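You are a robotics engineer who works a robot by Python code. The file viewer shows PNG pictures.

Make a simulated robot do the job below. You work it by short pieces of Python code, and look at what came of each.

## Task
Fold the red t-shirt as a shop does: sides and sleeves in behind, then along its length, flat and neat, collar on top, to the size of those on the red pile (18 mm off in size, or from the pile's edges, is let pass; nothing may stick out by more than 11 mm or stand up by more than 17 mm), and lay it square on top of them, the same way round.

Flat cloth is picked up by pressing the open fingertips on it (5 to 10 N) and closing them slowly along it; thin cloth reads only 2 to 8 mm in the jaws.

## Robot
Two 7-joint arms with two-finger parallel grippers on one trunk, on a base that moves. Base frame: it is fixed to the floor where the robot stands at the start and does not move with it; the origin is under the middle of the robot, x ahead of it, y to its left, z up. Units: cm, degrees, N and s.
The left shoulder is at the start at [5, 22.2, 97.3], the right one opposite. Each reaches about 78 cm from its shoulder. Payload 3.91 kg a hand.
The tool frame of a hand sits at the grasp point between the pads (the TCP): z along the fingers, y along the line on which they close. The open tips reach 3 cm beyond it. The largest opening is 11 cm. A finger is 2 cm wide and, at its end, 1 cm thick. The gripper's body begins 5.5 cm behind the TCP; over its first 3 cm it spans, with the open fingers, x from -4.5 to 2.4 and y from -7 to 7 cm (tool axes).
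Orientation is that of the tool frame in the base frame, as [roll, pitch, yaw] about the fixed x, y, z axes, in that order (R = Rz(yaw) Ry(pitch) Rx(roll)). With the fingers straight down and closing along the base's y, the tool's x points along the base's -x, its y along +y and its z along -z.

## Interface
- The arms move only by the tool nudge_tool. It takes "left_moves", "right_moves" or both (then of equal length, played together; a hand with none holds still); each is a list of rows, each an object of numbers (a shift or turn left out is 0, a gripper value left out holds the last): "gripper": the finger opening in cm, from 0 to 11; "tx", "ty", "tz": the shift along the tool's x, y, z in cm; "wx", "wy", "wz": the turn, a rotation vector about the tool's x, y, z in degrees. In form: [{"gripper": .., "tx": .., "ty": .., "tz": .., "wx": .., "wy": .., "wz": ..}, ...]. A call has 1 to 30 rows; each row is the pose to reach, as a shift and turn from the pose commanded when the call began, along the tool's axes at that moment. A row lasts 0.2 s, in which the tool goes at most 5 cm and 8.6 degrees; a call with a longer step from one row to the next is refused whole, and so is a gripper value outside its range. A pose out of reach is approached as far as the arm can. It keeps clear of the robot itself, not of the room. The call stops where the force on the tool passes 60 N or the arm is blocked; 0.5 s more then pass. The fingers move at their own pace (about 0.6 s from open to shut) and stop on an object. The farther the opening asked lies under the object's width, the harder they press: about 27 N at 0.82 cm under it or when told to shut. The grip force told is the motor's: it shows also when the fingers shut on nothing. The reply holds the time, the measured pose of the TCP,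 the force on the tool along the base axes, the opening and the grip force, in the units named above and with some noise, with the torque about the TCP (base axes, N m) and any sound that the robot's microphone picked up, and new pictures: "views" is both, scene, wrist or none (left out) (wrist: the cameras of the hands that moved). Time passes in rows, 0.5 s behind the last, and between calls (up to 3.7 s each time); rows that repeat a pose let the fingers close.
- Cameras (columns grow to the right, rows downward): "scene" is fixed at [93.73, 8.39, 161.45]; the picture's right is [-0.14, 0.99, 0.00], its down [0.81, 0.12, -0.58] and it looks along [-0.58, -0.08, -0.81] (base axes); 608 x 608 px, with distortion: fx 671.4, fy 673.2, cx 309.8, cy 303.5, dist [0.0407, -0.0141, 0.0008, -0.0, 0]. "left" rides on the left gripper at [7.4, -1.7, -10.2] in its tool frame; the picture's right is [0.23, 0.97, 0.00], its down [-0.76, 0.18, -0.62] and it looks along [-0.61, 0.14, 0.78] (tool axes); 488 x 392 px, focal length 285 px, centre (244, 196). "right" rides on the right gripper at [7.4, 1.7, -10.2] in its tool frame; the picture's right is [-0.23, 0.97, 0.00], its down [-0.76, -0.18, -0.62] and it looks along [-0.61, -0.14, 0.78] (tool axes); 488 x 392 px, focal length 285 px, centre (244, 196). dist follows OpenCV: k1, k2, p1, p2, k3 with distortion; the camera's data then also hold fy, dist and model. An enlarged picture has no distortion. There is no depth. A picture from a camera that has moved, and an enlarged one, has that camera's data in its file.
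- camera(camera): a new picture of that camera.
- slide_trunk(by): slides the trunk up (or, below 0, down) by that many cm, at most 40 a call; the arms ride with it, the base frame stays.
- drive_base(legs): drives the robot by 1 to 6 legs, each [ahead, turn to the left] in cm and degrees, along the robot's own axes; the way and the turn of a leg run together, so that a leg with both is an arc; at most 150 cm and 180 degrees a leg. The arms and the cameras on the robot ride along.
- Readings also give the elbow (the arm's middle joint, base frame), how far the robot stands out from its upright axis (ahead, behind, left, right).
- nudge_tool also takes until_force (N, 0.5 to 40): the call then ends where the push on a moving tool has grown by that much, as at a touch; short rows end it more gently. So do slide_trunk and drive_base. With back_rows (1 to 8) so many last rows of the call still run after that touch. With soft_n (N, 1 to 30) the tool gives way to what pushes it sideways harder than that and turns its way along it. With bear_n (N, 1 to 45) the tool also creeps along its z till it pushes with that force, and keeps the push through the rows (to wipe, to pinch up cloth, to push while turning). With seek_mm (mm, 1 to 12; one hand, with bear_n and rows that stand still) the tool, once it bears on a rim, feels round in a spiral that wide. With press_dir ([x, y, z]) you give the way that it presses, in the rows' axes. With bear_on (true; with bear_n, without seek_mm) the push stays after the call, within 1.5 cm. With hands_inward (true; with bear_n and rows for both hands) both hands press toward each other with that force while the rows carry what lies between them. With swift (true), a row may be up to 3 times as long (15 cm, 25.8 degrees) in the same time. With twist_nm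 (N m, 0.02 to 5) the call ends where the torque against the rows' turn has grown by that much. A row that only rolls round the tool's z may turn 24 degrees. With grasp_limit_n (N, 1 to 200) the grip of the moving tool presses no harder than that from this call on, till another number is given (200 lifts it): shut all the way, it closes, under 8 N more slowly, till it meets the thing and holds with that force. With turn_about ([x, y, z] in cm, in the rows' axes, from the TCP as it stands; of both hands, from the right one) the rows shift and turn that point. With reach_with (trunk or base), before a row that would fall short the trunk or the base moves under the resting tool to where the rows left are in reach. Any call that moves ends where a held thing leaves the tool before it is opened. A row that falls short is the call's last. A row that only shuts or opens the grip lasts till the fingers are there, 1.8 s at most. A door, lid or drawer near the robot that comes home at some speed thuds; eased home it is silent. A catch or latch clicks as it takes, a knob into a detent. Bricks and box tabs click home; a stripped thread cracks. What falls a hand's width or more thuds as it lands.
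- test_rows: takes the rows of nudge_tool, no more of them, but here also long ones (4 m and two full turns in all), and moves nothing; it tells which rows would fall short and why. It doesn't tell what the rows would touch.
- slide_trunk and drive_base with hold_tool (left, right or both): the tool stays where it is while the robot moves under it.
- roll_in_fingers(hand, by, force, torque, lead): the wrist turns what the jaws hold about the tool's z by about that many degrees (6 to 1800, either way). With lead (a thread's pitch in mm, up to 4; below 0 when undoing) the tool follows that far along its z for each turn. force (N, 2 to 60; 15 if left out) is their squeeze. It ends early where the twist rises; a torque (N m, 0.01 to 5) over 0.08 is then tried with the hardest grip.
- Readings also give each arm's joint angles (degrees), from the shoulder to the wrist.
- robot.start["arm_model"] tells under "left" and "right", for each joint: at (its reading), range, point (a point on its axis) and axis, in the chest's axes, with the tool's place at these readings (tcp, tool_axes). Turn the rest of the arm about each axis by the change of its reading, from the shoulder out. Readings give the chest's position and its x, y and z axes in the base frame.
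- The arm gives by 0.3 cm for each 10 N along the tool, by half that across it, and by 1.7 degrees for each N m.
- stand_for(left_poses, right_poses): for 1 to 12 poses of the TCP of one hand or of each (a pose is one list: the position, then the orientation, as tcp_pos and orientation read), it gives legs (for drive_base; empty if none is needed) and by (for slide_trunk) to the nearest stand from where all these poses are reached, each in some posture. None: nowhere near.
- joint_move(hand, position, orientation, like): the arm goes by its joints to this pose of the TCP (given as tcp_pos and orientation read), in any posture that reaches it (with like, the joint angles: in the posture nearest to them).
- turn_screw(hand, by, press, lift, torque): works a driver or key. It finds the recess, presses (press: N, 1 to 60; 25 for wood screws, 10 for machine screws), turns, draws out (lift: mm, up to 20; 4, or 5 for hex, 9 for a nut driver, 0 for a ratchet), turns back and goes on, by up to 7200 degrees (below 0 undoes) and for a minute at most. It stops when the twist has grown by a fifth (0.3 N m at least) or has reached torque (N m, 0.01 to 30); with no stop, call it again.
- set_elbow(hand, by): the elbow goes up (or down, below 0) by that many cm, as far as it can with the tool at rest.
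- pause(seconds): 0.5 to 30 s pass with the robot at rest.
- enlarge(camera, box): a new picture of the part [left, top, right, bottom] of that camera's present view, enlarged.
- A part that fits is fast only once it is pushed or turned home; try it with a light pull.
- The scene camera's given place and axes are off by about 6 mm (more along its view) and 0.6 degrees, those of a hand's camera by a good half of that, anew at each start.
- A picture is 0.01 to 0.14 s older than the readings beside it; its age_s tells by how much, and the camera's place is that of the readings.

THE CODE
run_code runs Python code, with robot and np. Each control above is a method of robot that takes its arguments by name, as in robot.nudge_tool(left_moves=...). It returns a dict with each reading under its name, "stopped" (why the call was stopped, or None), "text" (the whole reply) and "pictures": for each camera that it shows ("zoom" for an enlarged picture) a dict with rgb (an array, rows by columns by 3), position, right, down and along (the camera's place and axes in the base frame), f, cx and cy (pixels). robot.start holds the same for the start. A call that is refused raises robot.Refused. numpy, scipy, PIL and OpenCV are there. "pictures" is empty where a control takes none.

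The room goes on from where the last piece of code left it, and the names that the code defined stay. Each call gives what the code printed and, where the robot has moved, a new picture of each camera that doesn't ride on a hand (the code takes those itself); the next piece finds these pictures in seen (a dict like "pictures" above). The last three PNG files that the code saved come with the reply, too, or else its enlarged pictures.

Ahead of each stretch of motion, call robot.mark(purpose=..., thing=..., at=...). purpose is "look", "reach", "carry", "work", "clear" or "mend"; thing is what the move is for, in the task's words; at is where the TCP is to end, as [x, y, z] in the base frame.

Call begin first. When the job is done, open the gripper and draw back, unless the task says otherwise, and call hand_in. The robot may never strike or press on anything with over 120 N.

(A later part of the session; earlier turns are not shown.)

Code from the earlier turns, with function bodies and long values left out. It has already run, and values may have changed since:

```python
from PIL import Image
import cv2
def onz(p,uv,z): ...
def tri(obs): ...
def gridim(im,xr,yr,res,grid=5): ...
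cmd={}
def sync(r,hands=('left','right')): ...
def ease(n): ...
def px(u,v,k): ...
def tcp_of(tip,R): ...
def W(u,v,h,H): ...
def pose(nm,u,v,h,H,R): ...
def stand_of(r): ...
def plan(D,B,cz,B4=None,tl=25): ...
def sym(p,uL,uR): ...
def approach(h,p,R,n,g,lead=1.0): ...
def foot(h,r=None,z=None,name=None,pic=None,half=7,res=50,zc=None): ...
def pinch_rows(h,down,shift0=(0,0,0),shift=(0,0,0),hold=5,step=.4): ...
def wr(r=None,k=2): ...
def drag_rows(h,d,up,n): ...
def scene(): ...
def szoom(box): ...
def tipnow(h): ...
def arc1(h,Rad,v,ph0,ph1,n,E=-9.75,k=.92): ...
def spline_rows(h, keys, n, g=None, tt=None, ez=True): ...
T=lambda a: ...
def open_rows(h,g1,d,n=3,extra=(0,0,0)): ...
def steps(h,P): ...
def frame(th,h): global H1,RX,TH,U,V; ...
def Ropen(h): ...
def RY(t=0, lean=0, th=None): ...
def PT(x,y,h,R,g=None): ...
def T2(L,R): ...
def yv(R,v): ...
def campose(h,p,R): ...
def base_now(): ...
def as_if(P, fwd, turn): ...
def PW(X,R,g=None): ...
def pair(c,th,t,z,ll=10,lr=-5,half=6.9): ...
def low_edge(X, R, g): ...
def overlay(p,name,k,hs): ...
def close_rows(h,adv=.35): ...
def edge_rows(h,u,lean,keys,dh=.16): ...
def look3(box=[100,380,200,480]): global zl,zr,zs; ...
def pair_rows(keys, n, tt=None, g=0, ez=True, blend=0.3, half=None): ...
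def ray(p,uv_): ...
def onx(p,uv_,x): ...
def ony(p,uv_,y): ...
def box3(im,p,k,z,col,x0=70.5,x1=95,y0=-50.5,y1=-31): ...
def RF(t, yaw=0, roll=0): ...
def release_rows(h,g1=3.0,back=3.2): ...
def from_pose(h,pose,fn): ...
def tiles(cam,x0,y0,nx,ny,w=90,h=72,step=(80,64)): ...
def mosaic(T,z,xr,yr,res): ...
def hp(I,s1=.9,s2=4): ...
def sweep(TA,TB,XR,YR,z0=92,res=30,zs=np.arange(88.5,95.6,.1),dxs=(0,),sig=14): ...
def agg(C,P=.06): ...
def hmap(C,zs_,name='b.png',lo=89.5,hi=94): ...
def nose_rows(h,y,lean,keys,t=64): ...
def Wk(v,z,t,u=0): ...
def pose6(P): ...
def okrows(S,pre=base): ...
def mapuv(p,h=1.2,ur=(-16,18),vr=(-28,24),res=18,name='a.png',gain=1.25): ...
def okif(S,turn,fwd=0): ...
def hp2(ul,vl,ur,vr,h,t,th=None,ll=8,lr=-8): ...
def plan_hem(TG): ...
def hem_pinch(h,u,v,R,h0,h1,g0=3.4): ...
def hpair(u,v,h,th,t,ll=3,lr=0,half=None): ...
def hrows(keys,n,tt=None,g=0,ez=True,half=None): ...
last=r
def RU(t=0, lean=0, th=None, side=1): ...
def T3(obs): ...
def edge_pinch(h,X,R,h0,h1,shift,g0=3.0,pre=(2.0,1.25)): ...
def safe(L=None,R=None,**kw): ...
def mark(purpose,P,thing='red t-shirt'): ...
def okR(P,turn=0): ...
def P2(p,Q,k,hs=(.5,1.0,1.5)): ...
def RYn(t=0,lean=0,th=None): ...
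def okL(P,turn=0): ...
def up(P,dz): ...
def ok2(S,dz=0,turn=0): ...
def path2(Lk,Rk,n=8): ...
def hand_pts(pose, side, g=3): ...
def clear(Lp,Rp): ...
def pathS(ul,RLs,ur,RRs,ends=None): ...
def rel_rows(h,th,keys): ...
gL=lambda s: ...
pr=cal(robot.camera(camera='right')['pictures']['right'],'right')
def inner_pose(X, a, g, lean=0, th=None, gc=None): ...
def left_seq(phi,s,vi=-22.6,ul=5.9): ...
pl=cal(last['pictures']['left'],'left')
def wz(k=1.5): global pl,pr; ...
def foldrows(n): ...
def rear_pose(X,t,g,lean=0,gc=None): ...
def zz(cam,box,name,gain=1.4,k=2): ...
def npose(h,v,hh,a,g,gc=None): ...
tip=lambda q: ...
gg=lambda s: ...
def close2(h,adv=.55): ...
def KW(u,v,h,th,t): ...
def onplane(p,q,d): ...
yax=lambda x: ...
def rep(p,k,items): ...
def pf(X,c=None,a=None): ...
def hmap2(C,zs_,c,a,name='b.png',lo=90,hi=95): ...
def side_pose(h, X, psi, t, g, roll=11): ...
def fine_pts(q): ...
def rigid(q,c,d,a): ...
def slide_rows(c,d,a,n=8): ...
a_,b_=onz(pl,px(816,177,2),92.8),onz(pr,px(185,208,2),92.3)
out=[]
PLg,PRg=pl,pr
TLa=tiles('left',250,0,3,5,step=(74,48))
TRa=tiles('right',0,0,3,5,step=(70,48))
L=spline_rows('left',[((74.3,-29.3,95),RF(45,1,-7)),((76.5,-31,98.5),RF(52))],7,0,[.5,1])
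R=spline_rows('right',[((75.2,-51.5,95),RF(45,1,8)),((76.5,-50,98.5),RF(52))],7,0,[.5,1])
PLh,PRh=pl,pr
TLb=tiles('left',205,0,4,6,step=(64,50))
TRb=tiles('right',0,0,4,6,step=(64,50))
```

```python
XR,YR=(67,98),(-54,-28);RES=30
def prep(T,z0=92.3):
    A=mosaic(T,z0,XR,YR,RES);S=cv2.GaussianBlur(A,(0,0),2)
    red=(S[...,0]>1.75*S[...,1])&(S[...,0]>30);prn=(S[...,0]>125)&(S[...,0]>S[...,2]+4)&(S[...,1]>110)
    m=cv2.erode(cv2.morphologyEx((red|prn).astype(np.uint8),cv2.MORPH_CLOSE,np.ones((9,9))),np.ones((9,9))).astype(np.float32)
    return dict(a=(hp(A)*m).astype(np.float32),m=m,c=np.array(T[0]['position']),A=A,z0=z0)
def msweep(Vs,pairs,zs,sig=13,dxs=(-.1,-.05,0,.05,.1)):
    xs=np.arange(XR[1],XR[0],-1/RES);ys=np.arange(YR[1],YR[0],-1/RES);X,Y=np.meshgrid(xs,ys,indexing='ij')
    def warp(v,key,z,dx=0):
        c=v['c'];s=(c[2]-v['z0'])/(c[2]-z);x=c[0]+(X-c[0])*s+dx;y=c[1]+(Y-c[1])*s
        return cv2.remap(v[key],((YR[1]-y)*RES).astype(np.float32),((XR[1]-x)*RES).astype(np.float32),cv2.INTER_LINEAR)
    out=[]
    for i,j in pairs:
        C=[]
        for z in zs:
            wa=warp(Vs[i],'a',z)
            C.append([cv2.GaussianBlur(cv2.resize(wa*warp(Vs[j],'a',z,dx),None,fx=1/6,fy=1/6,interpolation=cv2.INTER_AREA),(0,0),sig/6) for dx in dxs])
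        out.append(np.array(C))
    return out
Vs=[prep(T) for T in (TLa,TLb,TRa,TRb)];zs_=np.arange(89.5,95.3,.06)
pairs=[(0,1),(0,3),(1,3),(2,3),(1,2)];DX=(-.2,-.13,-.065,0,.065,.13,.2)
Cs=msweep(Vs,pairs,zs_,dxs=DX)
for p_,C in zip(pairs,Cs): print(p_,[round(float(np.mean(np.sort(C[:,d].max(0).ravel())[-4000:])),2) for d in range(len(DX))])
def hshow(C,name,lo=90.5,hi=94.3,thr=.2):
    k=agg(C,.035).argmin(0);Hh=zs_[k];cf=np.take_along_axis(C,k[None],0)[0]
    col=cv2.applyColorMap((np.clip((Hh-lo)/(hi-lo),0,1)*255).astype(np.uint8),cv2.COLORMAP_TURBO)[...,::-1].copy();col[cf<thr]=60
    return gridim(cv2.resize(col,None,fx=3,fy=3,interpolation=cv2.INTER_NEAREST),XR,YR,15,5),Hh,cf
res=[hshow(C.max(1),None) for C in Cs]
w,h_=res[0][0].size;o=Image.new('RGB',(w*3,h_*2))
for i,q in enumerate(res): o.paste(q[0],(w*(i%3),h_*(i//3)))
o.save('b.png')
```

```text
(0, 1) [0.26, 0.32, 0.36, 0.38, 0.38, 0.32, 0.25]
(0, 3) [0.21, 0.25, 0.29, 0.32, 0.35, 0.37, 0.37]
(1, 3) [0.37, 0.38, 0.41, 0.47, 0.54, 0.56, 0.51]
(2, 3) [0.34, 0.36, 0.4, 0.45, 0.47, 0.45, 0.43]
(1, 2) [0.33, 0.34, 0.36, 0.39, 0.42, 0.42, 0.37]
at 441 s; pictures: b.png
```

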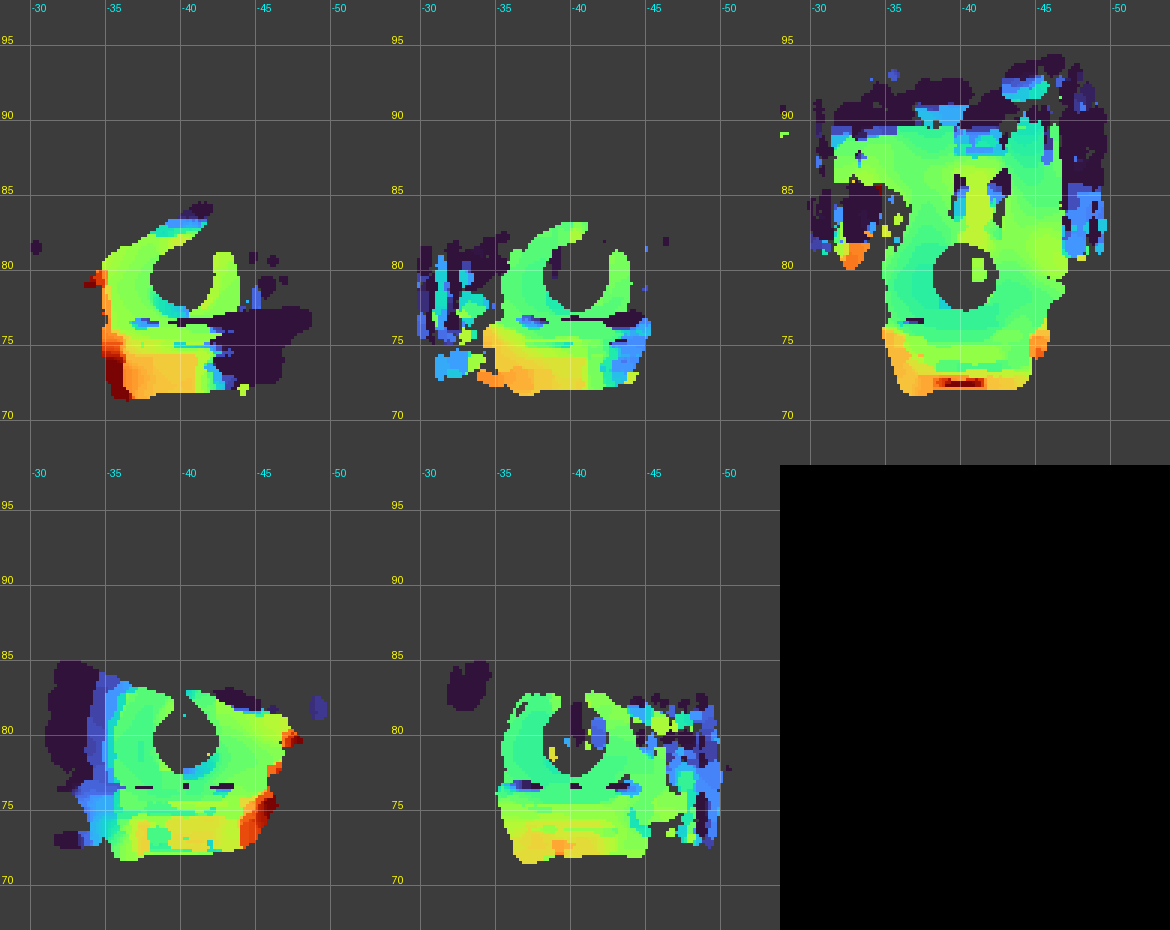

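```python
def edge_scan(p,z,xs,side,yr=(-54,-27)):
    A=cv2.GaussianBlur(mosaic(p,z,(min(xs)-1,max(xs)+1),yr,30),(0,0),1.5);red=(A[...,0]>1.72*A[...,1])&(A[...,0]>30);o=[]
    for x in xs:
        r=np.where(red[int((max(xs)+1-x)*30)])[0]
        o.append(np.nan if len(r)==0 else round(yr[1]-(r.min() if side=='L' else r.max())/30,1))
    return o
xs=list(np.arange(72,93,2.))
print('x',xs)
for z in (92,92.5,93,93.5,94): print('left outline from right cam, z',z,edge_scan(TRb,z,xs,'L'))
for z in (91.5,92,92.5,93): print('right outline from left cam, z',z,edge_scan(TLb,z,xs,'R'))
ims=[]
for T in (TLa,TLb,TRb):
    A=mosaic(T,93,(68,96),(-40,-27),34);ims.append(gridim(np.clip(A*1.7,0,255).astype(np.uint8),(68,96),(-40,-27),34,2))
w,h_=ims[0].size;o=Image.new('RGB',(w*3,h_))
for i,im in enumerate(ims): o.paste(im,(w*i,0))
o.save('b.png')
```

```text
x [72.0, 74.0, 76.0, 78.0, 80.0, 82.0, 84.0, 86.0, 88.0, 90.0, 92.0]
left outline from right cam, z 92 [nan, -30.9, -30.6, -30.3, -30.5, -30.8, -31.2, -31.1, -31.5, -32.1, -33.6]
left outline from right cam, z 92.5 [nan, -31.4, -31.1, -30.8, -31.1, -31.4, -31.7, -31.7, -32.0, -32.7, -35.5]
left outline from right cam, z 93 [nan, -31.9, -31.6, -31.3, -31.6, -32.0, -32.1, -32.2, -32.6, -33.4, -36.4]
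left outline from right cam, z 93.5 [-33.9, -32.4, -32.1, -31.9, -32.2, -32.6, -32.7, -32.8, -33.3, -34.3, nan]
left outline from right cam, z 94 [-33.6, -32.9, -32.6, -32.4, -32.8, -33.2, -33.1, -33.4, -33.9, -35.5, nan]
right outline from left cam, z 91.5 [-50.3, -50.1, -49.9, -49.7, -49.8, -49.7, -49.8, -49.8, -49.8, -49.9, -49.9]
right outline from left cam, z 92 [-49.8, -49.6, -49.4, -49.3, -49.3, -49.2, -49.3, -49.3, -49.3, -49.5, -49.3]
right outline from left cam, z 92.5 [-49.3, -49.1, -48.9, -48.8, -48.8, -48.7, -48.9, -48.8, -48.9, -49.0, -48.6]
right outline from left cam, z 93 [-48.8, -48.7, -48.4, -48.3, -48.3, -48.3, -48.4, -48.3, -48.4, -48.5, -46.9]
at 441 s; pictures: b.png
```

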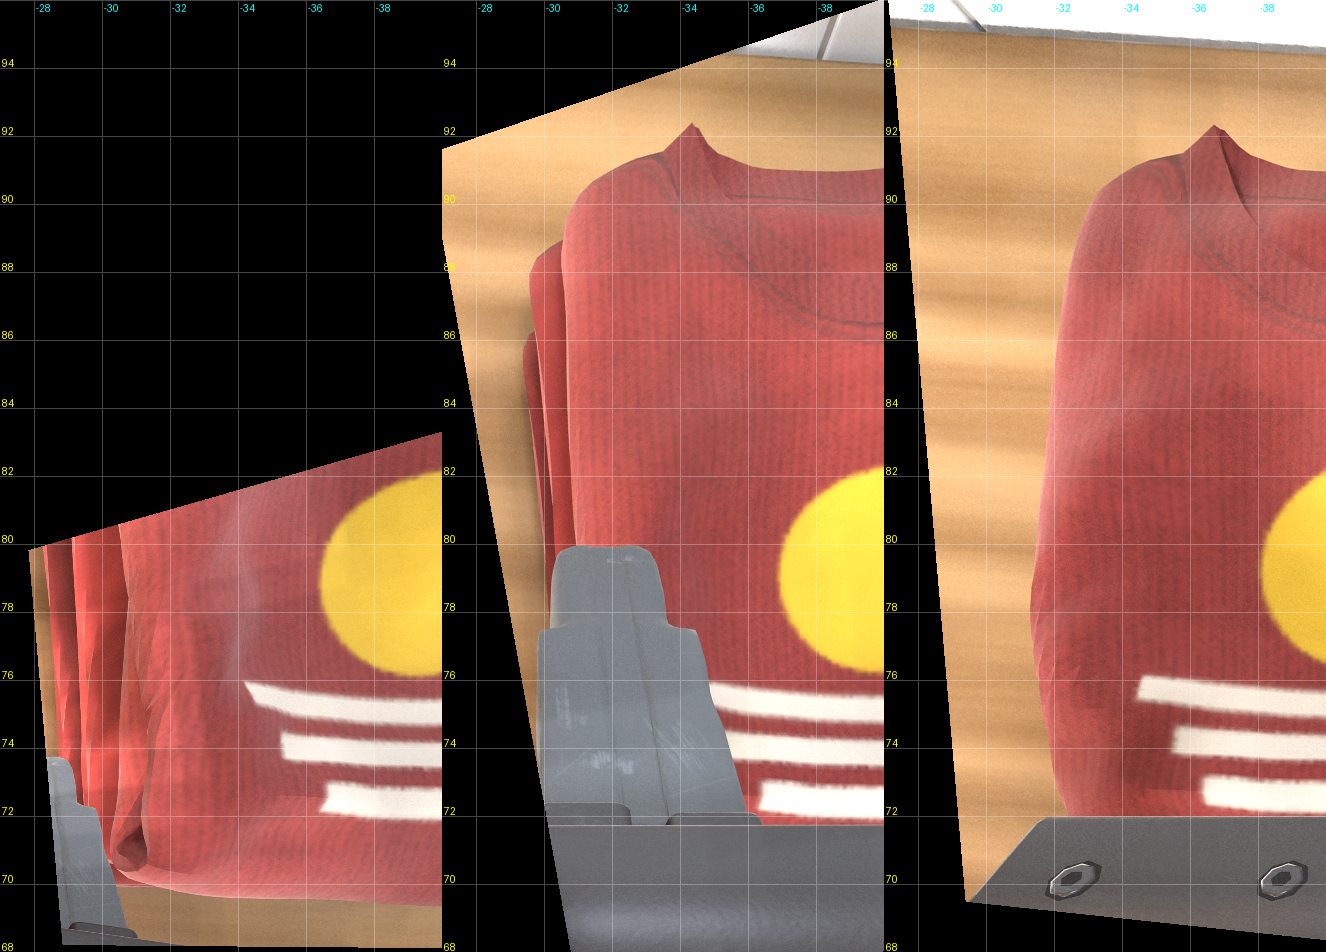

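```python
sync(last)
def press_pose(X,t=55,yaw=0,roll=0,g=0):
    # X: middle of the closed tips' lowest edge
    R=RF(t,yaw,roll);x=R.apply([1,0,0]);return (tcp_of(np.array(X,float)+x*.9,R),R,g)
L=[press_pose(X) for X in ((76.5,-32.2,96.3),(77.0,-33.2,95.0),(77.3,-33.4,93.9),(77.3,-33.2,93.0),(77.3,-32.8,92.3),(77.3,-32.45,91.8),(77.3,-32.3,91.45),(77.3,-32.3,91.2),(77.3,-32.3,91.2))]
Rn=cmd['right']+(0,);print(min(clear(a,Rn) for a in L))
mark('work',L,'folded red t-shirt (press its left fold flat)');r=safe(L,None,views='both');wz(1.3);print(r['text'][r['text'].find('left_mean'):][:60])
```

```text
5.6
t 442.5 stopped None
left [75.39, -32.24, 93.69] [179.5, -55.1, 0.3] F [0.2, 1.4, -0.8] gap 0.0 gf 21.3 J [92.0, -5.7, -123.4, 76.3, 46.8, -80.6, -57.1] el [63.0, -7.6, 119.5]
right [74.08, -49.99, 100.3] [179.6, -52.3, 0.4] F [0.5, 1.8, 0.4] gap 0.0 gf 21.2 J [35.9, 11.6, -10.9, 91.9, -152.3, 73.2, -9.1] el [34.9, -44.9, 97.0]
base [24.24, -9.73, -23.9] chest [24.35, -9.86, 119.52] [-43.8, 4.4] out [65.0, 29.0, 29.0, 34.0]
1
at 443 s; pictures: scene, left.png, right.png
```

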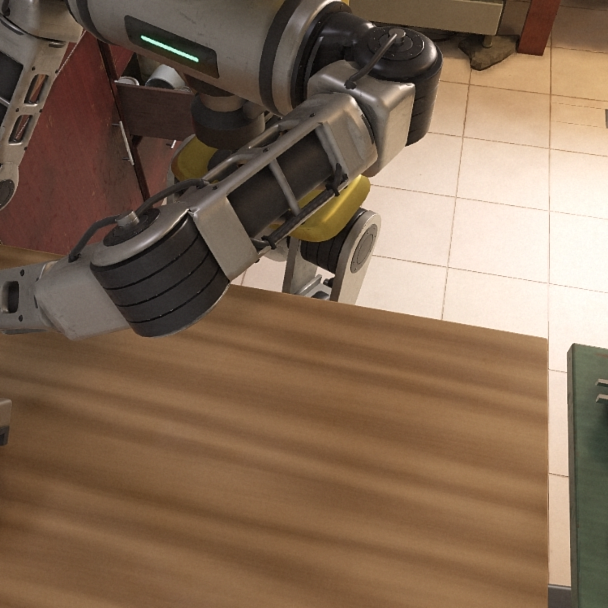

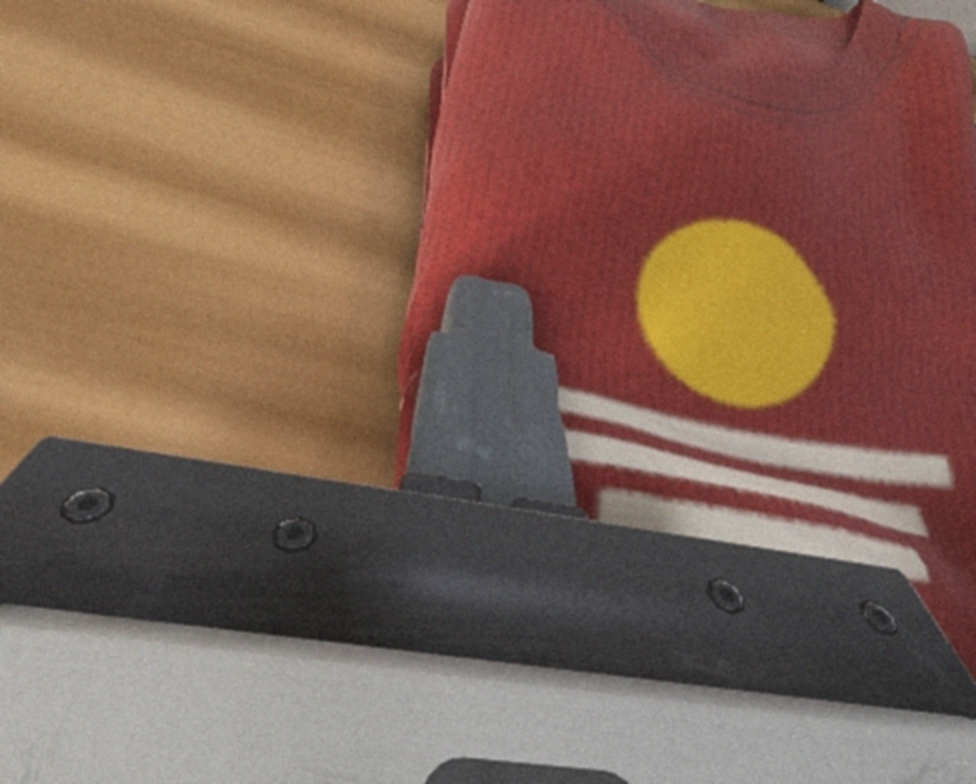

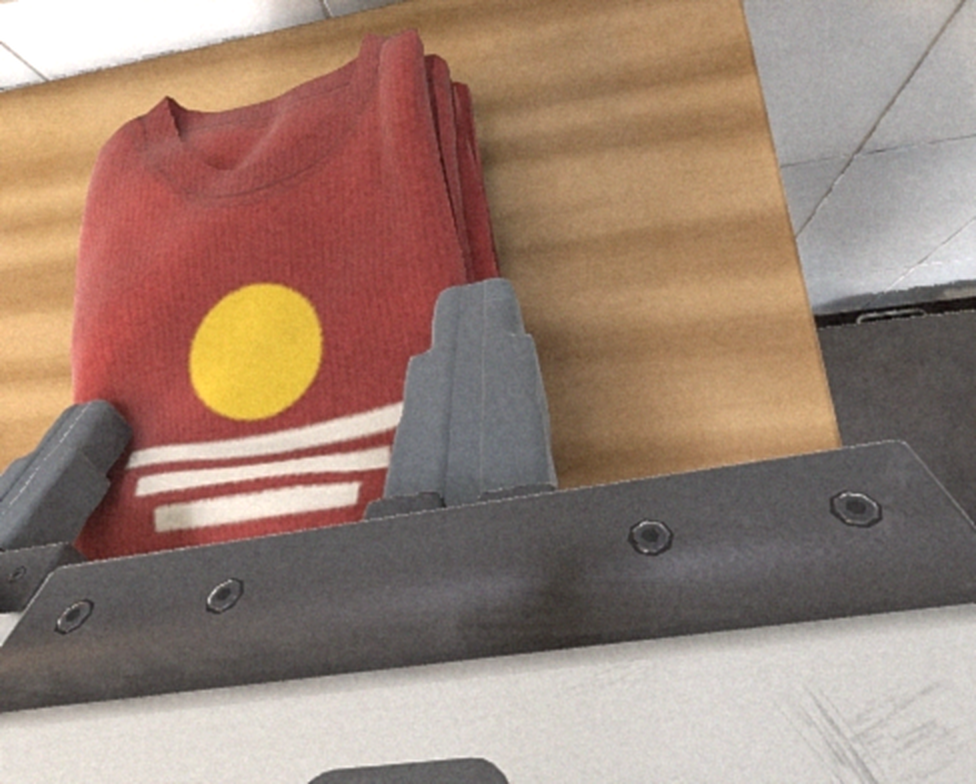

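```python
for nm,a,b in [('stripe3 L top',(600,489),(154,506)),('stripe3 R top',(918,549),(358,481)),('stripe3 R bot',(930,582),(359,503)),('stripe2 R',(925,508),None),('circle bot',(752,408),(250,420)),('circle top',(733,219),(266,283)),('shoulder R',(962,30),(415,30))]:
    if b: print(nm,tri([(pl,px(*a,2)),(pr,px(*b,2))]))
print('before')
for nm,a,b in [('stripe3 L top',(591,484),(164,516)),('circle bot',(694,415),(266,418)),('circle top',(690,268),(275,271)),('shoulder R',(872,116),(434,31)),('neck R',(811,84),(381,28)),('neck L',(591,33),(175,95))]:
    print(nm,tri([(PLh,px(*a,2)),(PRh,px(*b,2))]))
print('stripe3 R before',tri([(PLh,px(782,524,2)),(PRg,px(217,359,2))]))
TL2=tiles('left',190,0,4,6,step=(68,50));TR2=tiles('right',0,0,4,6,step=(64,50))
ims=[]
for T,z in ((TL2,91.3),(TRb,91.5),(TR2,91.5)):
    A=mosaic(T,z,(68,97),(-54,-28),20);ims.append(gridim(np.clip(A*1.5,0,255).astype(np.uint8),(68,97),(-54,-28),20,2))
w,h_=ims[0].size;o=Image.new('RGB',(w*3,h_))
for i,im in enumerate(ims): o.paste(im,(w*i,0))
o.save('b.png')
```

```text
stripe3 L top (array([ 73.62, -35.61,  92.66]), [0.13, 0.13])
stripe3 R top (array([ 73.3 , -44.09,  93.04]), [0.11, 0.11])
stripe3 R bot (array([ 72.5 , -44.14,  93.24]), [0.11, 0.11])
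circle bot (array([ 76.39, -39.73,  92.61]), [0.09, 0.09])
circle top (array([ 82.92, -39.9 ,  91.4 ]), [0.08, 0.08])
shoulder R (array([ 92.4 , -48.23,  92.79]), [0.05, 0.05])
before
stripe3 L top (array([ 73.15, -36.37,  93.12]), [0.14, 0.14])
circle bot (array([ 76.42, -40.38,  92.64]), [0.06, 0.06])
circle top (array([ 83.26, -40.41,  91.46]), [0.05, 0.05])
shoulder R (array([ 93.  , -48.93,  92.09]), [0.03, 0.03])
neck R (array([ 94.86, -46.3 ,  91.24]), [0.0, 0.0])
neck L (array([ 94.96, -34.88,  90.59]), [0.01, 0.01])
stripe3 R before (array([ 72.86, -44.5 ,  92.26]), [0.06, 0.06])
at 450 s; pictures: b.png
```

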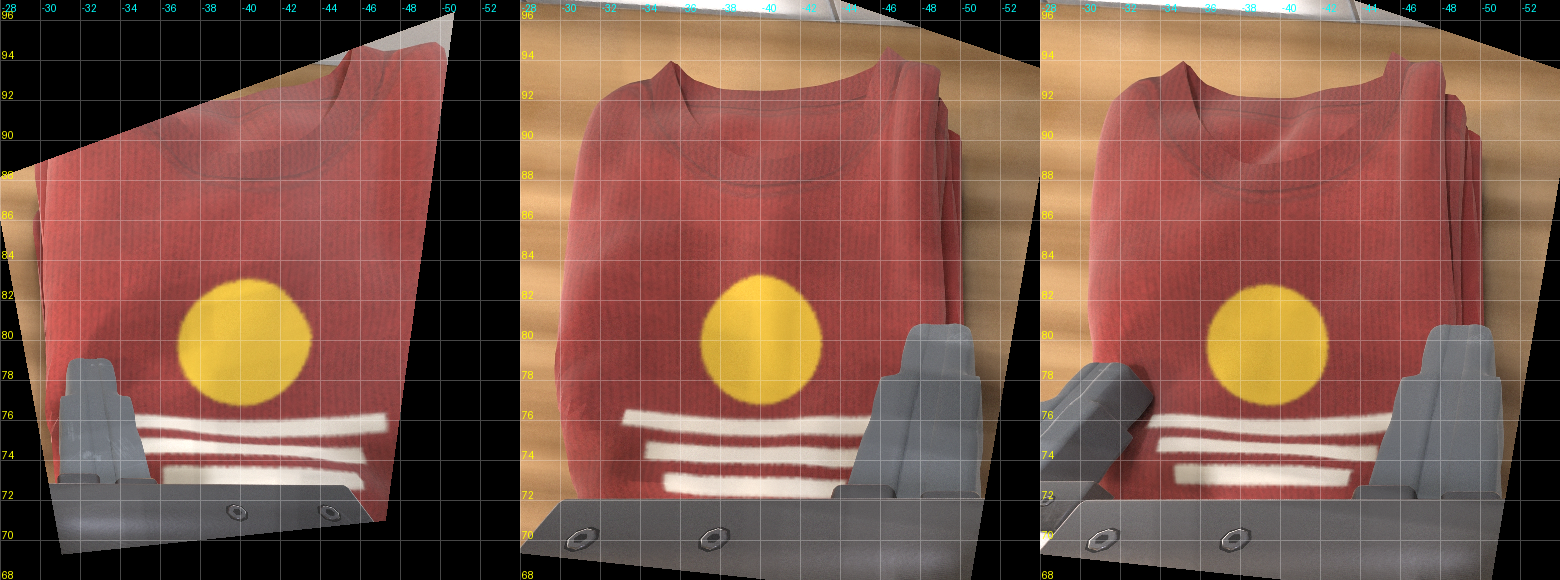

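```python
sync(last)
L=[press_pose(X) for X in ((77.25,-32.55,91.15),(77.15,-32.85,91.1),(77.1,-33.1,91.0),(77.1,-33.1,90.8),(77.1,-33.1,90.65),(77.1,-33.1,90.65),(77.1,-33.1,90.65))]
mark('work',L,'folded red t-shirt (press its left fold flat)');r=safe(L,None,views='both');wz(1.3)
for ln in r['text'].split('\n'):
    if 'mean' in ln: print(ln)
```

```text
t 451.0 stopped None
left [75.23, -33.04, 93.38] [-179.5, -55.5, -0.3] F [3.3, 6.5, 8.3] gap 0.0 gf 21.6 J [90.8, -7.8, -123.4, 73.0, 47.0, -80.8, -58.2] el [62.41, -8.5, 118.9]
right [74.04, -49.94, 100.35] [179.6, -52.3, 0.5] F [0.5, 2.0, 0.5] gap 0.0 gf 21.5 J [35.9, 11.6, -10.9, 91.9, -152.3, 73.2, -9.1] el [34.9, -44.9, 97.0]
base [24.24, -9.73, -23.9] chest [24.3, -9.8, 119.53] [-43.8, 4.4] out [65.0, 29.0, 29.0, 34.0]
left_mean force: [3.44, 6.26, 8.03]
right_mean force: [0.44, 1.99, 0.45]
at 451 s; pictures: scene, left.png, right.png
```

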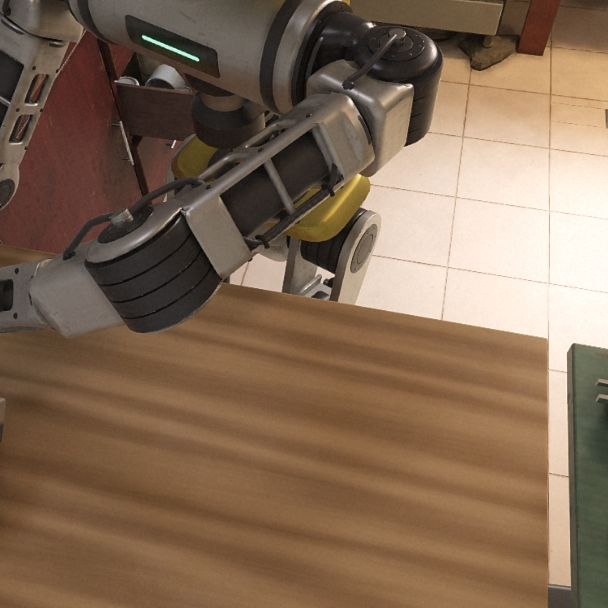

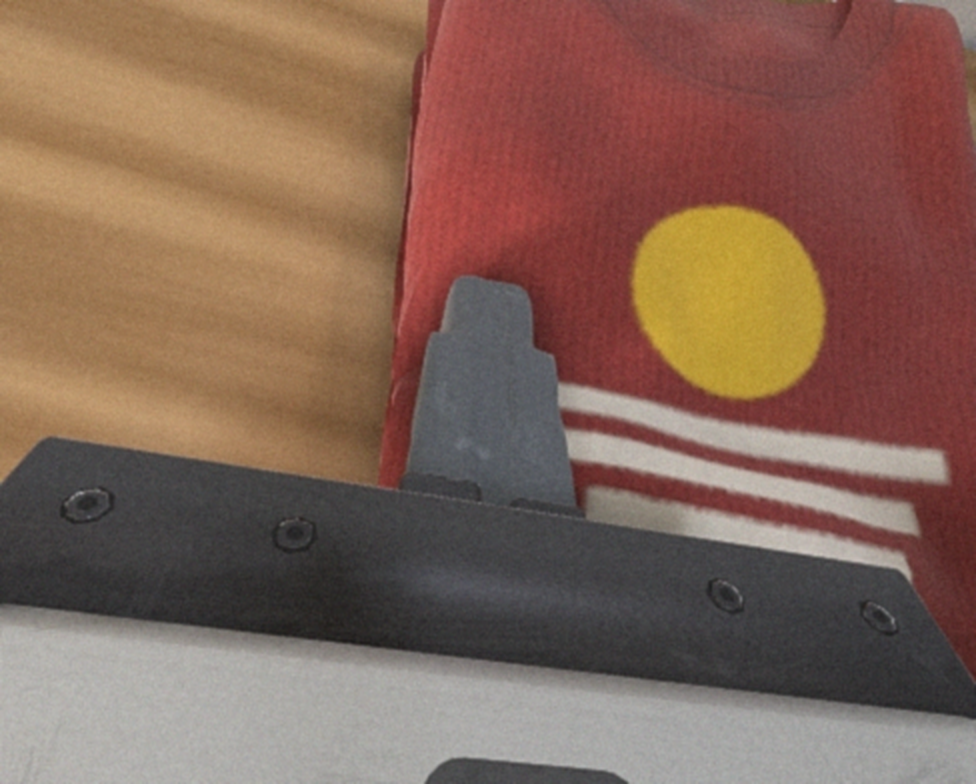

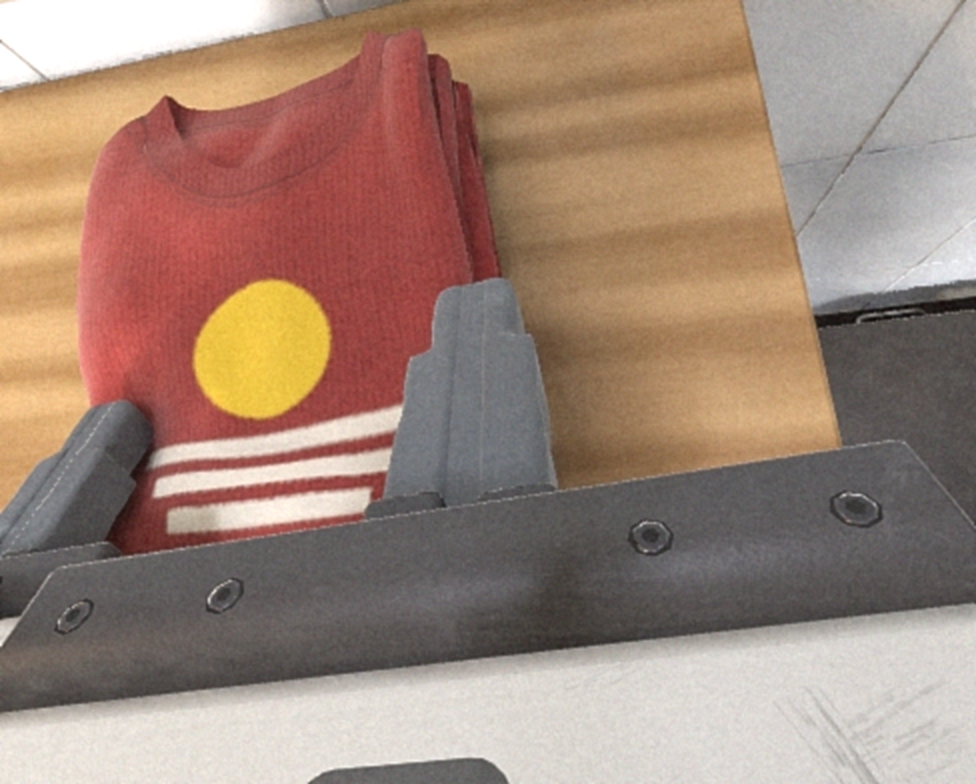

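```python
L=[press_pose((77.1,-33.1,z)) for z in (91.3,92.5,94.2)]
L+=from_pose('left',L[-1],lambda:spline_rows('left',[((76.5,-31.5,97.5),RF(54)),((74.5,-28,99),RF(52))],5,0,[.45,1],ez=False))
mark('clear',L,'folded red t-shirt');r=safe(L,None,views='both');wz(1.3);PLi,PRi=pl,pr
TL3=tiles('left',235,0,4,6,step=(54,50));TR3=tiles('right',0,0,4,6,step=(64,50))
print('x',xs)
for T,nm in ((TRb,'before'),(TR3,'now')): print('left outline from right cam at z 93',nm,edge_scan(T,93,xs,'L'))
ims=[]
for T,z in ((TL3,92),(TRb,92),(TR3,92)):
    A=mosaic(T,z,(68,97),(-54,-28),20);ims.append(gridim(np.clip(A*1.5,0,255).astype(np.uint8),(68,97),(-54,-28),20,2))
w,h_=ims[0].size;o=Image.new('RGB',(w*3,h_))
for i,im in enumerate(ims): o.paste(im,(w*i,0))
o.save('b.png')
```

```text
t 453.1 stopped None
left [72.13, -28.01, 100.78] [-179.9, -52.1, -0.1] F [1.5, 2.6, -1.8] gap 0.0 gf 21.4 J [102.1, 4.0, -116.4, 96.9, 52.9, -89.2, -56.6] el [64.8, -3.1, 124.9]
right [74.08, -50.0, 100.3] [179.6, -52.3, 0.4] F [0.3, 2.7, 0.6] gap 0.0 gf 21.3 J [35.9, 11.6, -10.9, 91.9, -152.2, 73.2, -9.1] el [34.9, -44.9, 97.0]
base [24.24, -9.73, -23.9] chest [24.36, -9.87, 119.52] [-43.8, 4.4] out [65.0, 29.0, 29.0, 34.0]
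x [72.0, 74.0, 76.0, 78.0, 80.0, 82.0, 84.0, 86.0, 88.0, 90.0, 92.0]
left outline from right cam at z 93 before [nan, -31.9, -31.6, -31.3, -31.6, -32.0, -32.1, -32.2, -32.6, -33.4, -36.4]
left outline from right cam at z 93 now [-32.3, -31.6, -32.1, -31.8, -31.9, -32.0, -32.3, -32.2, -32.5, -33.4, -36.0]
at 453 s; pictures: scene, left.png, right.png, b.png
```

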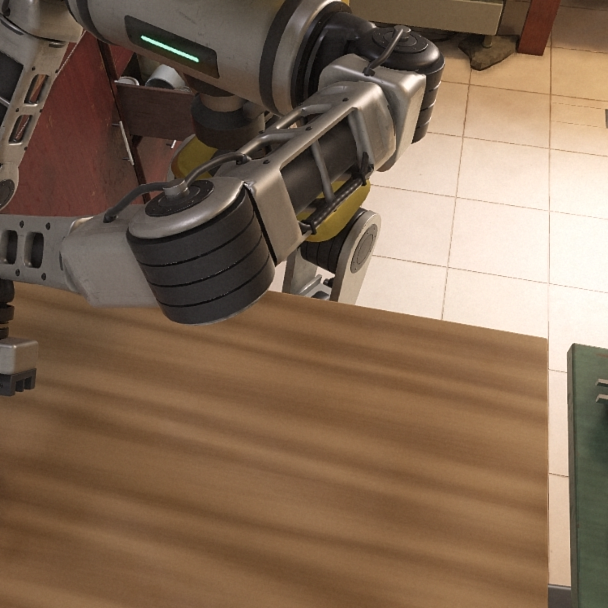

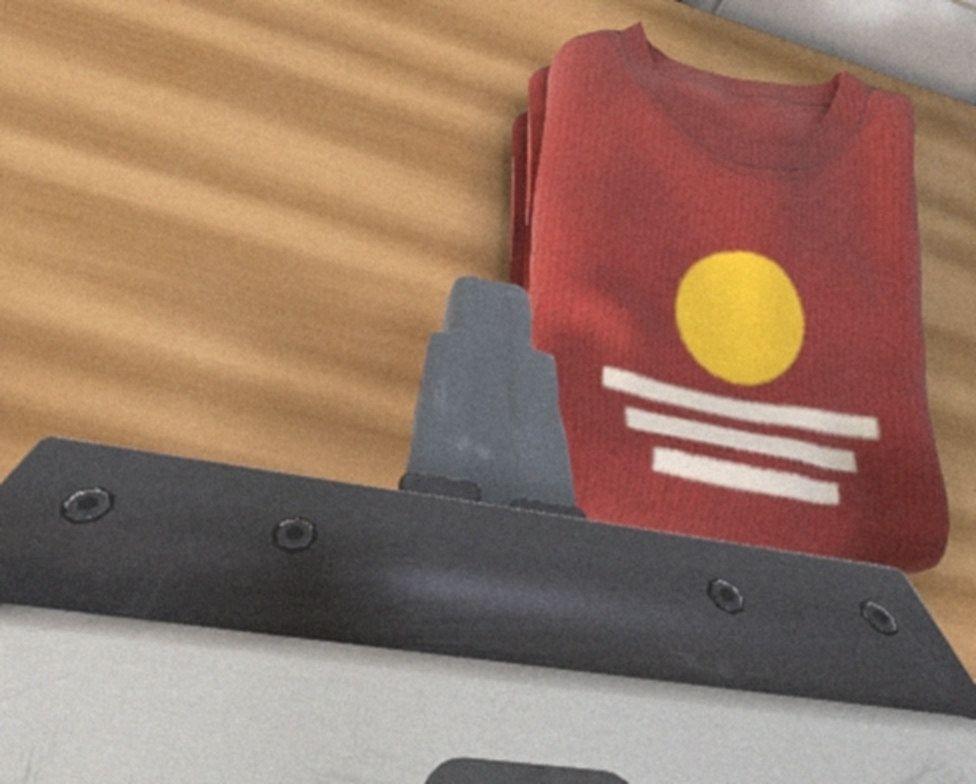

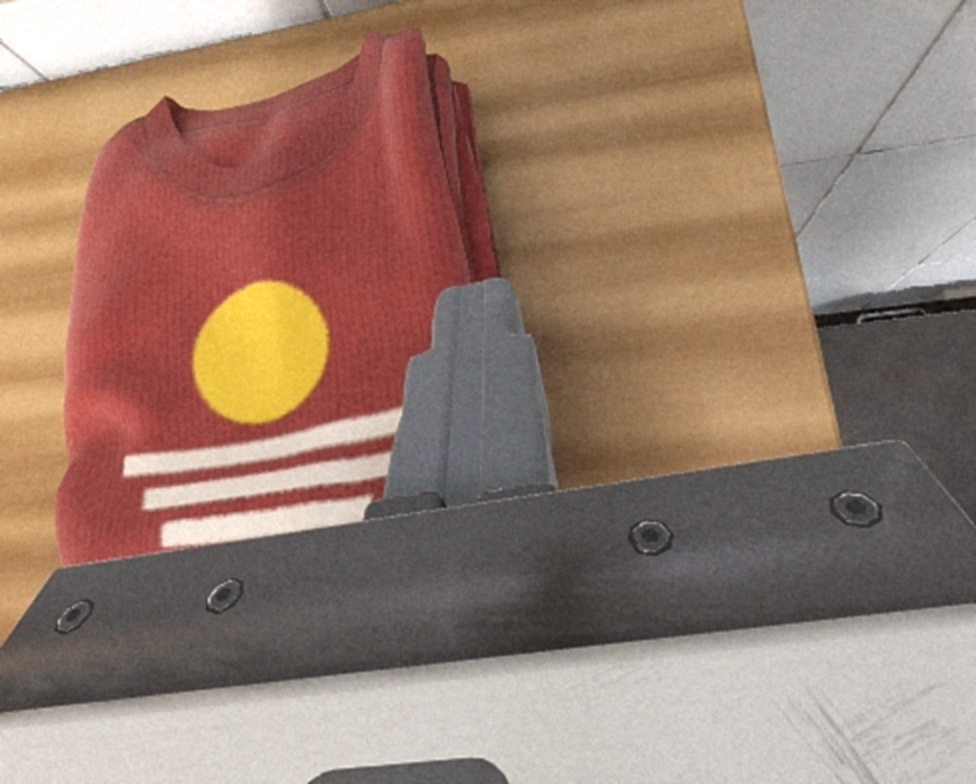

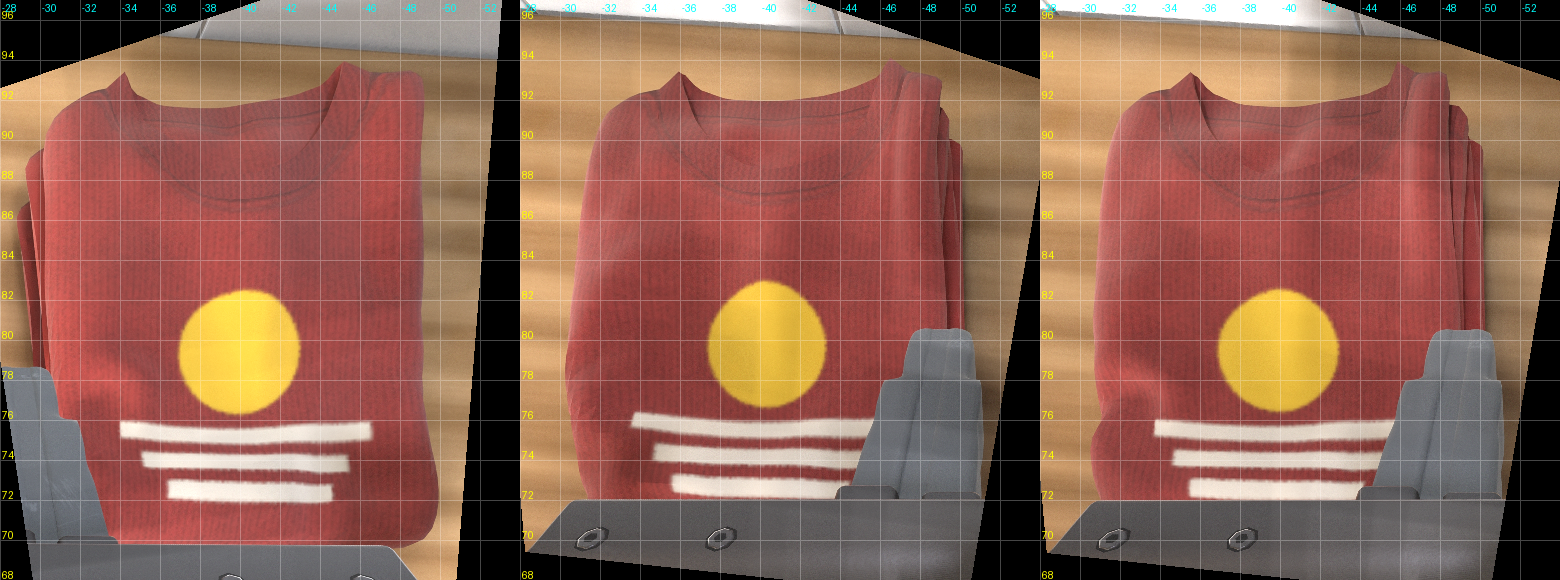

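```python
def slant(TA,TB,xr,yr,zs,slopes=(-.9,-.6,-.3,0,.3,.6,.9),dxs=(.06,.13),res=24,sig=11,z0=92.5):
    X2,Y2=(xr[0]-2,xr[1]+2),(yr[0]-4,yr[1]+4);G=[];r0=36
    for T in (TA,TB):
        A=mosaic(T,z0,X2,Y2,r0);S=cv2.GaussianBlur(A,(0,0),2)
        m=((S[...,0]>1.75*S[...,1])&(S[...,0]>30))|((S[...,0]>125)&(S[...,0]>S[...,2]+4)&(S[...,1]>110))
        m=cv2.erode(cv2.morphologyEx(m.astype(np.uint8),cv2.MORPH_CLOSE,np.ones((9,9))),np.ones((7,7))).astype(np.float32)
        G.append((np.log(cv2.GaussianBlur(A.sum(-1),(0,0),.8)+10).astype(np.float32),m,np.array(T[0]['position'])))
    xs=np.arange(xr[1],xr[0],-1/res);ys=np.arange(yr[1],yr[0],-1/res);X,Y=np.meshgrid(xs,ys,indexing='ij');yc=np.mean(yr);st=4
    def warp(g,Z,dx):
        c=g[2];s=(c[2]-z0)/(c[2]-Z);mx=((Y2[1]-(c[1]+(Y-c[1])*s))*r0).astype(np.float32);my=((X2[1]-(c[0]+(X-c[0])*s+dx))*r0).astype(np.float32)
        I=cv2.remap(g[0],mx,my,cv2.INTER_LINEAR);m=cv2.remap(g[1],mx,my,cv2.INTER_LINEAR)
        a=cv2.GaussianBlur(I,(0,0),.9)-cv2.GaussianBlur(I,(0,0),4.5);a=a/np.sqrt(cv2.GaussianBlur(a*a,(0,0),7)+2e-6);return a*m
    dz=zs[1]-zs[0];Ys=cv2.resize(Y,None,fx=1/st,fy=1/st,interpolation=cv2.INTER_AREA);best=np.full((len(zs),)+Ys.shape,-1.,np.float32)
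    for s in slopes:
        e=abs(s)*(yr[1]-yr[0])/2;zk=np.arange(zs[0]-e,zs[-1]+e+dz,dz);C=[]
        for z in zk:
            Z=np.clip(z+s*(Y-yc),86,99);a=warp(G[0],Z,0)
            C.append(np.max([cv2.GaussianBlur(cv2.resize(a*warp(G[1],Z,dx),None,fx=1/st,fy=1/st,interpolation=cv2.INTER_AREA),(0,0),sigmaX=sig*.7/st,sigmaY=sig*1.3/st) for dx in dxs],0))
        C=np.array(C)
        for j in range(Ys.shape[1]):
            idx=np.clip(np.round((zs-s*(Ys[0,j]-yc)-zk[0])/dz).astype(int),0,len(zk)-1);best[:,:,j]=np.maximum(best[:,:,j],C[idx,:,j])
    return best,cv2.resize(X,None,fx=1/st,fy=1/st,interpolation=cv2.INTER_AREA),Ys
def table(C,X,Y,zs,xq,yq,thr=.25,P=.03):
    k=agg(C,P).argmin(0);Hh=zs[k];cf=np.take_along_axis(C,k[None],0)[0]
    print('  y:  '+' '.join('%5.1f'%y for y in yq))
    for x in xq:
        i=np.abs(X[:,0]-x).argmin();print('%5.1f '%x+' '.join(('%5.1f'%Hh[i,j] if cf[i,j]>thr else '    .') for j in [np.abs(Y[0]-y).argmin() for y in yq]))
    return Hh,cf
import time;t0=time.time()
zq=np.arange(90.2,94.6,.05)
C,Xq,Yq=slant(TL3,TR3,(71,94),(-38,-30),zq);print(time.time()-t0)
Hh,cf=table(C,Xq,Yq,zq,np.arange(92,71.5,-1.),np.arange(-31,-37.6,-.5))
for nm,a,b in [('stripe1 L top',(604,366),(124,456)),('stripe2 L top',(626,407),(144,490)),('stripe3 L top',(656,448),(162,522)),('stripe3 R top',(838,483),(372,495)),('circle bot',(750,385),(255,424)),('circle top',(737,251),(266,280)),('shoulder R',(908,97),(419,29)),('neck R',(838,72),(369,33)),('neck L',(641,21),(165,97))]:
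    print(nm,tri([(pl,px(*a,2)),(pr,px(*b,2))]))
```

```text
12.487439632415771
  y:  -31.0 -31.5 -32.0 -32.5 -33.0 -33.5 -34.0 -34.5 -35.0 -35.5 -36.0 -36.5 -37.0 -37.5
 92.0     .     .     .     .     .     .     .     .     .     .     .     .     .     .
 91.0     .     .     .     .     .     .     .     .  90.3  90.3     .     .     .  90.6
 90.0     .     .  90.3  90.4  90.4  90.4  91.0     .  90.3  90.4  90.4     .     .  90.6
 89.0     .  90.9  90.9  90.4  90.7  90.7  91.6  91.6  92.1  92.1  92.1  92.1  92.0  92.0
 88.0     .  91.5  92.0  90.4  91.0  90.5  92.1  92.2  92.2  92.2  92.1  92.1  92.1  92.3
 87.0     .  90.5  90.8  90.8  91.1  91.4  92.2  92.2  92.2  92.2  92.2  92.2  92.2  92.2
 86.0     .     .  92.1  90.3  90.3  90.3  92.2  92.2  92.2  92.2  92.2  92.2  92.2  92.2
 85.0     .     .  91.8     .  90.3  90.3  92.3     .  92.3  92.2  92.2  92.2  92.2  92.2
 84.0     .     .  90.5  90.4  90.4  90.4  92.4  92.4  92.3  92.3  92.2  92.2  92.1  92.1
 83.0     .  91.2  91.2  90.4  91.1  91.1  92.5  92.4  92.4  92.3  92.2  92.1  92.1  92.1
 82.0     .  91.2  92.1  92.7  92.7  92.6  92.5  92.4  92.3  92.2  92.2  92.1  92.1  92.0
 81.0     .  91.1  92.7  92.7  92.6  92.5  92.4  92.3  92.2  92.2  92.1  92.1  92.0  92.0
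 80.0     .  92.1  92.6  92.6  92.6  92.5  92.3  92.3  92.2  92.1  92.1  92.1  92.0  92.0
 79.0     .     .  92.6  92.6  92.6  92.6  92.6  92.5  92.4  92.1  92.1  92.0  92.0  92.0
 78.0     .     .     .  92.3  92.5  92.6  92.5  92.5  92.5  92.3  92.2  92.0  92.0  91.9
 77.0     .  92.0  92.1  92.1  92.1  92.1  92.2  92.5  92.5  92.3  92.2  92.0  92.0  91.9
 76.0     .     .     .     .     .  92.1  92.2  92.3  92.1  92.3  92.1  91.8  91.7  91.7
 75.0     .     .     .     .     .  92.3  92.2  92.3  92.3  92.3  92.2  92.2  92.2  92.2
 74.0     .     .     .  92.7  92.7     .     .  92.4  92.4  92.4  92.5  92.5  92.5  92.5
 73.0     .     .     .  92.8  92.8  92.7  92.7     .  92.4  92.6  92.7  92.7  92.7  92.6
 72.0     .     .     .     .     .     .  92.8     .     .     .  92.7  92.7  92.6  92.6
stripe1 L top (array([ 75.97, -33.89,  92.22]), [0.06, 0.06])
stripe2 L top (array([ 74.43, -34.91,  92.32]), [0.06, 0.06])
stripe3 L top (array([ 72.97, -36.07,  92.76]), [0.11, 0.11])
stripe3 R top (array([ 72.85, -44.31,  92.3 ]), [0.05, 0.05])
circle bot (array([ 76.19, -39.99,  92.68]), [0.06, 0.06])
circle top (array([ 82.89, -39.99,  91.42]), [0.04, 0.04])
shoulder R (array([ 92.83, -48.34,  92.45]), [0.02, 0.02])
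neck R (array([ 94.87, -45.64,  91.04]), [0.01, 0.01])
neck L (array([ 94.62, -34.57,  90.92]), [0.07, 0.07])
at 453 s; pictures: none, as the robot has not moved
```

```python
C,Xq,Yq=slant(TL3,TR3,(71,95),(-50.5,-42.5),zq);Hh,cf=table(C,Xq,Yq,zq,np.arange(93,71.5,-1.5),np.arange(-43,-49.6,-.5))
C,Xq,Yq=slant(TL3,TR3,(71,95),(-44,-36),zq,slopes=(-.4,0,.4));Hh,cf=table(C,Xq,Yq,zq,np.arange(93,71.5,-1.5),np.arange(-37,-43.6,-1.))
print('x',xs)
for z in (92,92.5,93): print('right outline from left cam, z',z,edge_scan(TL3,z,xs,'R'))
zr=zz('right',[140,0,290,150],'c.png',1.6)
```

```text
y:  -43.0 -43.5 -44.0 -44.5 -45.0 -45.5 -46.0 -46.5 -47.0 -47.5 -48.0 -48.5 -49.0 -49.5
 93.0     .     .     .     .     .  90.2     .     .  90.6  91.1     .     .     .     .
 91.5     .     .     .  91.5     .  91.8  91.2  90.4  90.7     .  90.6  90.9     .     .
 90.0  91.7  91.6     .  91.8  91.8  91.9  91.3  90.4  91.8  91.9  90.6  90.9  90.2  90.7
 88.5  92.0  91.9  91.9  91.9  91.9  92.0  92.0  93.0  91.8  91.9  90.8  90.8  90.2  91.0
 87.0  92.2  92.1  92.0  92.0  92.0  92.0  92.0  92.9  92.8  92.9  90.7  90.2  90.2     .
 85.5  92.2  92.2  92.1  92.1  92.0  92.1  92.1  92.4  92.7  92.8  90.6  90.6  90.6     .
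 84.0  92.3  92.2  92.2  92.1  92.1  92.1  92.1  92.3  92.6  92.7  91.7  90.5  91.4     .
 82.5  92.3  92.2  92.3  92.3  91.2  92.4     .  92.4  92.6  92.7  92.1  90.4  91.4     .
 81.0  92.2  92.2  92.3  92.3  92.4  92.5  92.5  92.5  92.6  92.7  92.1     .  91.4     .
 79.5  92.0  92.0  92.1  92.1     .     .  92.4     .     .     .     .     .     .     .
 78.0  92.0  92.0  92.0  92.1  92.1  92.1  92.1     .     .     .     .     .     .     .
 76.5  92.0  92.1  92.1  92.1  92.1  92.1     .     .     .     .     .     .     .     .
 75.0  92.2  92.1  92.1  92.2  92.4  92.9     .     .     .     .     .     .     .     .
 73.5  92.3  92.3  92.3  92.4  92.4     .     .     .     .     .     .     .     .     .
 72.0  92.4  92.5     .     .     .     .     .     .     .     .     .     .     .     .
  y:  -37.0 -38.0 -39.0 -40.0 -41.0 -42.0 -43.0
 93.0     .     .     .     .     .     .     .
 91.5     .  90.3     .     .     .     .     .
 90.0     .  90.6     .  90.4     .     .  91.8
 88.5  92.0  92.0     .  91.1  91.1  91.4  92.0
 87.0  92.2  92.3  92.4  92.1  92.4  91.8  92.1
 85.5  92.2  92.3  92.4  92.5  92.5  90.7  92.2
 84.0  92.1  92.1  92.2  92.5  92.5  92.4  92.3
 82.5  92.1  92.1  92.2  92.4  92.5  92.4  92.3
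 81.0  92.0  92.0     .     .  92.3  92.2  92.2
 79.5  92.0     .     .  92.0  92.2     .  92.0
 78.0  92.0  91.9     .     .     .  92.0  92.0
 76.5  92.0  91.9  91.9  91.9  91.9  92.0  92.0
 75.0  92.2  92.2  92.2  92.2  92.2  92.2  92.2
 73.5  92.6  92.6  92.6  92.6  92.6  92.5  92.3
 72.0  92.6  92.6  92.6  92.6  92.7  92.6  92.3
x [72.0, 74.0, 76.0, 78.0, 80.0, 82.0, 84.0, 86.0, 88.0, 90.0, 92.0]
right outline from left cam, z 92 [-49.8, -49.5, -49.2, -48.9, -49.0, -48.9, -48.9, -49.0, -48.9, -49.0, -49.0]
right outline from left cam, z 92.5 [-49.3, -49.0, -48.6, -48.3, -48.4, -48.3, -48.4, -48.4, -48.4, -48.5, -48.4]
right outline from left cam, z 93 [-48.7, -48.4, -48.0, -47.8, -47.9, -47.8, -47.9, -47.8, -47.9, -48.0, -47.5]
at 453 s; pictures: c.png
```

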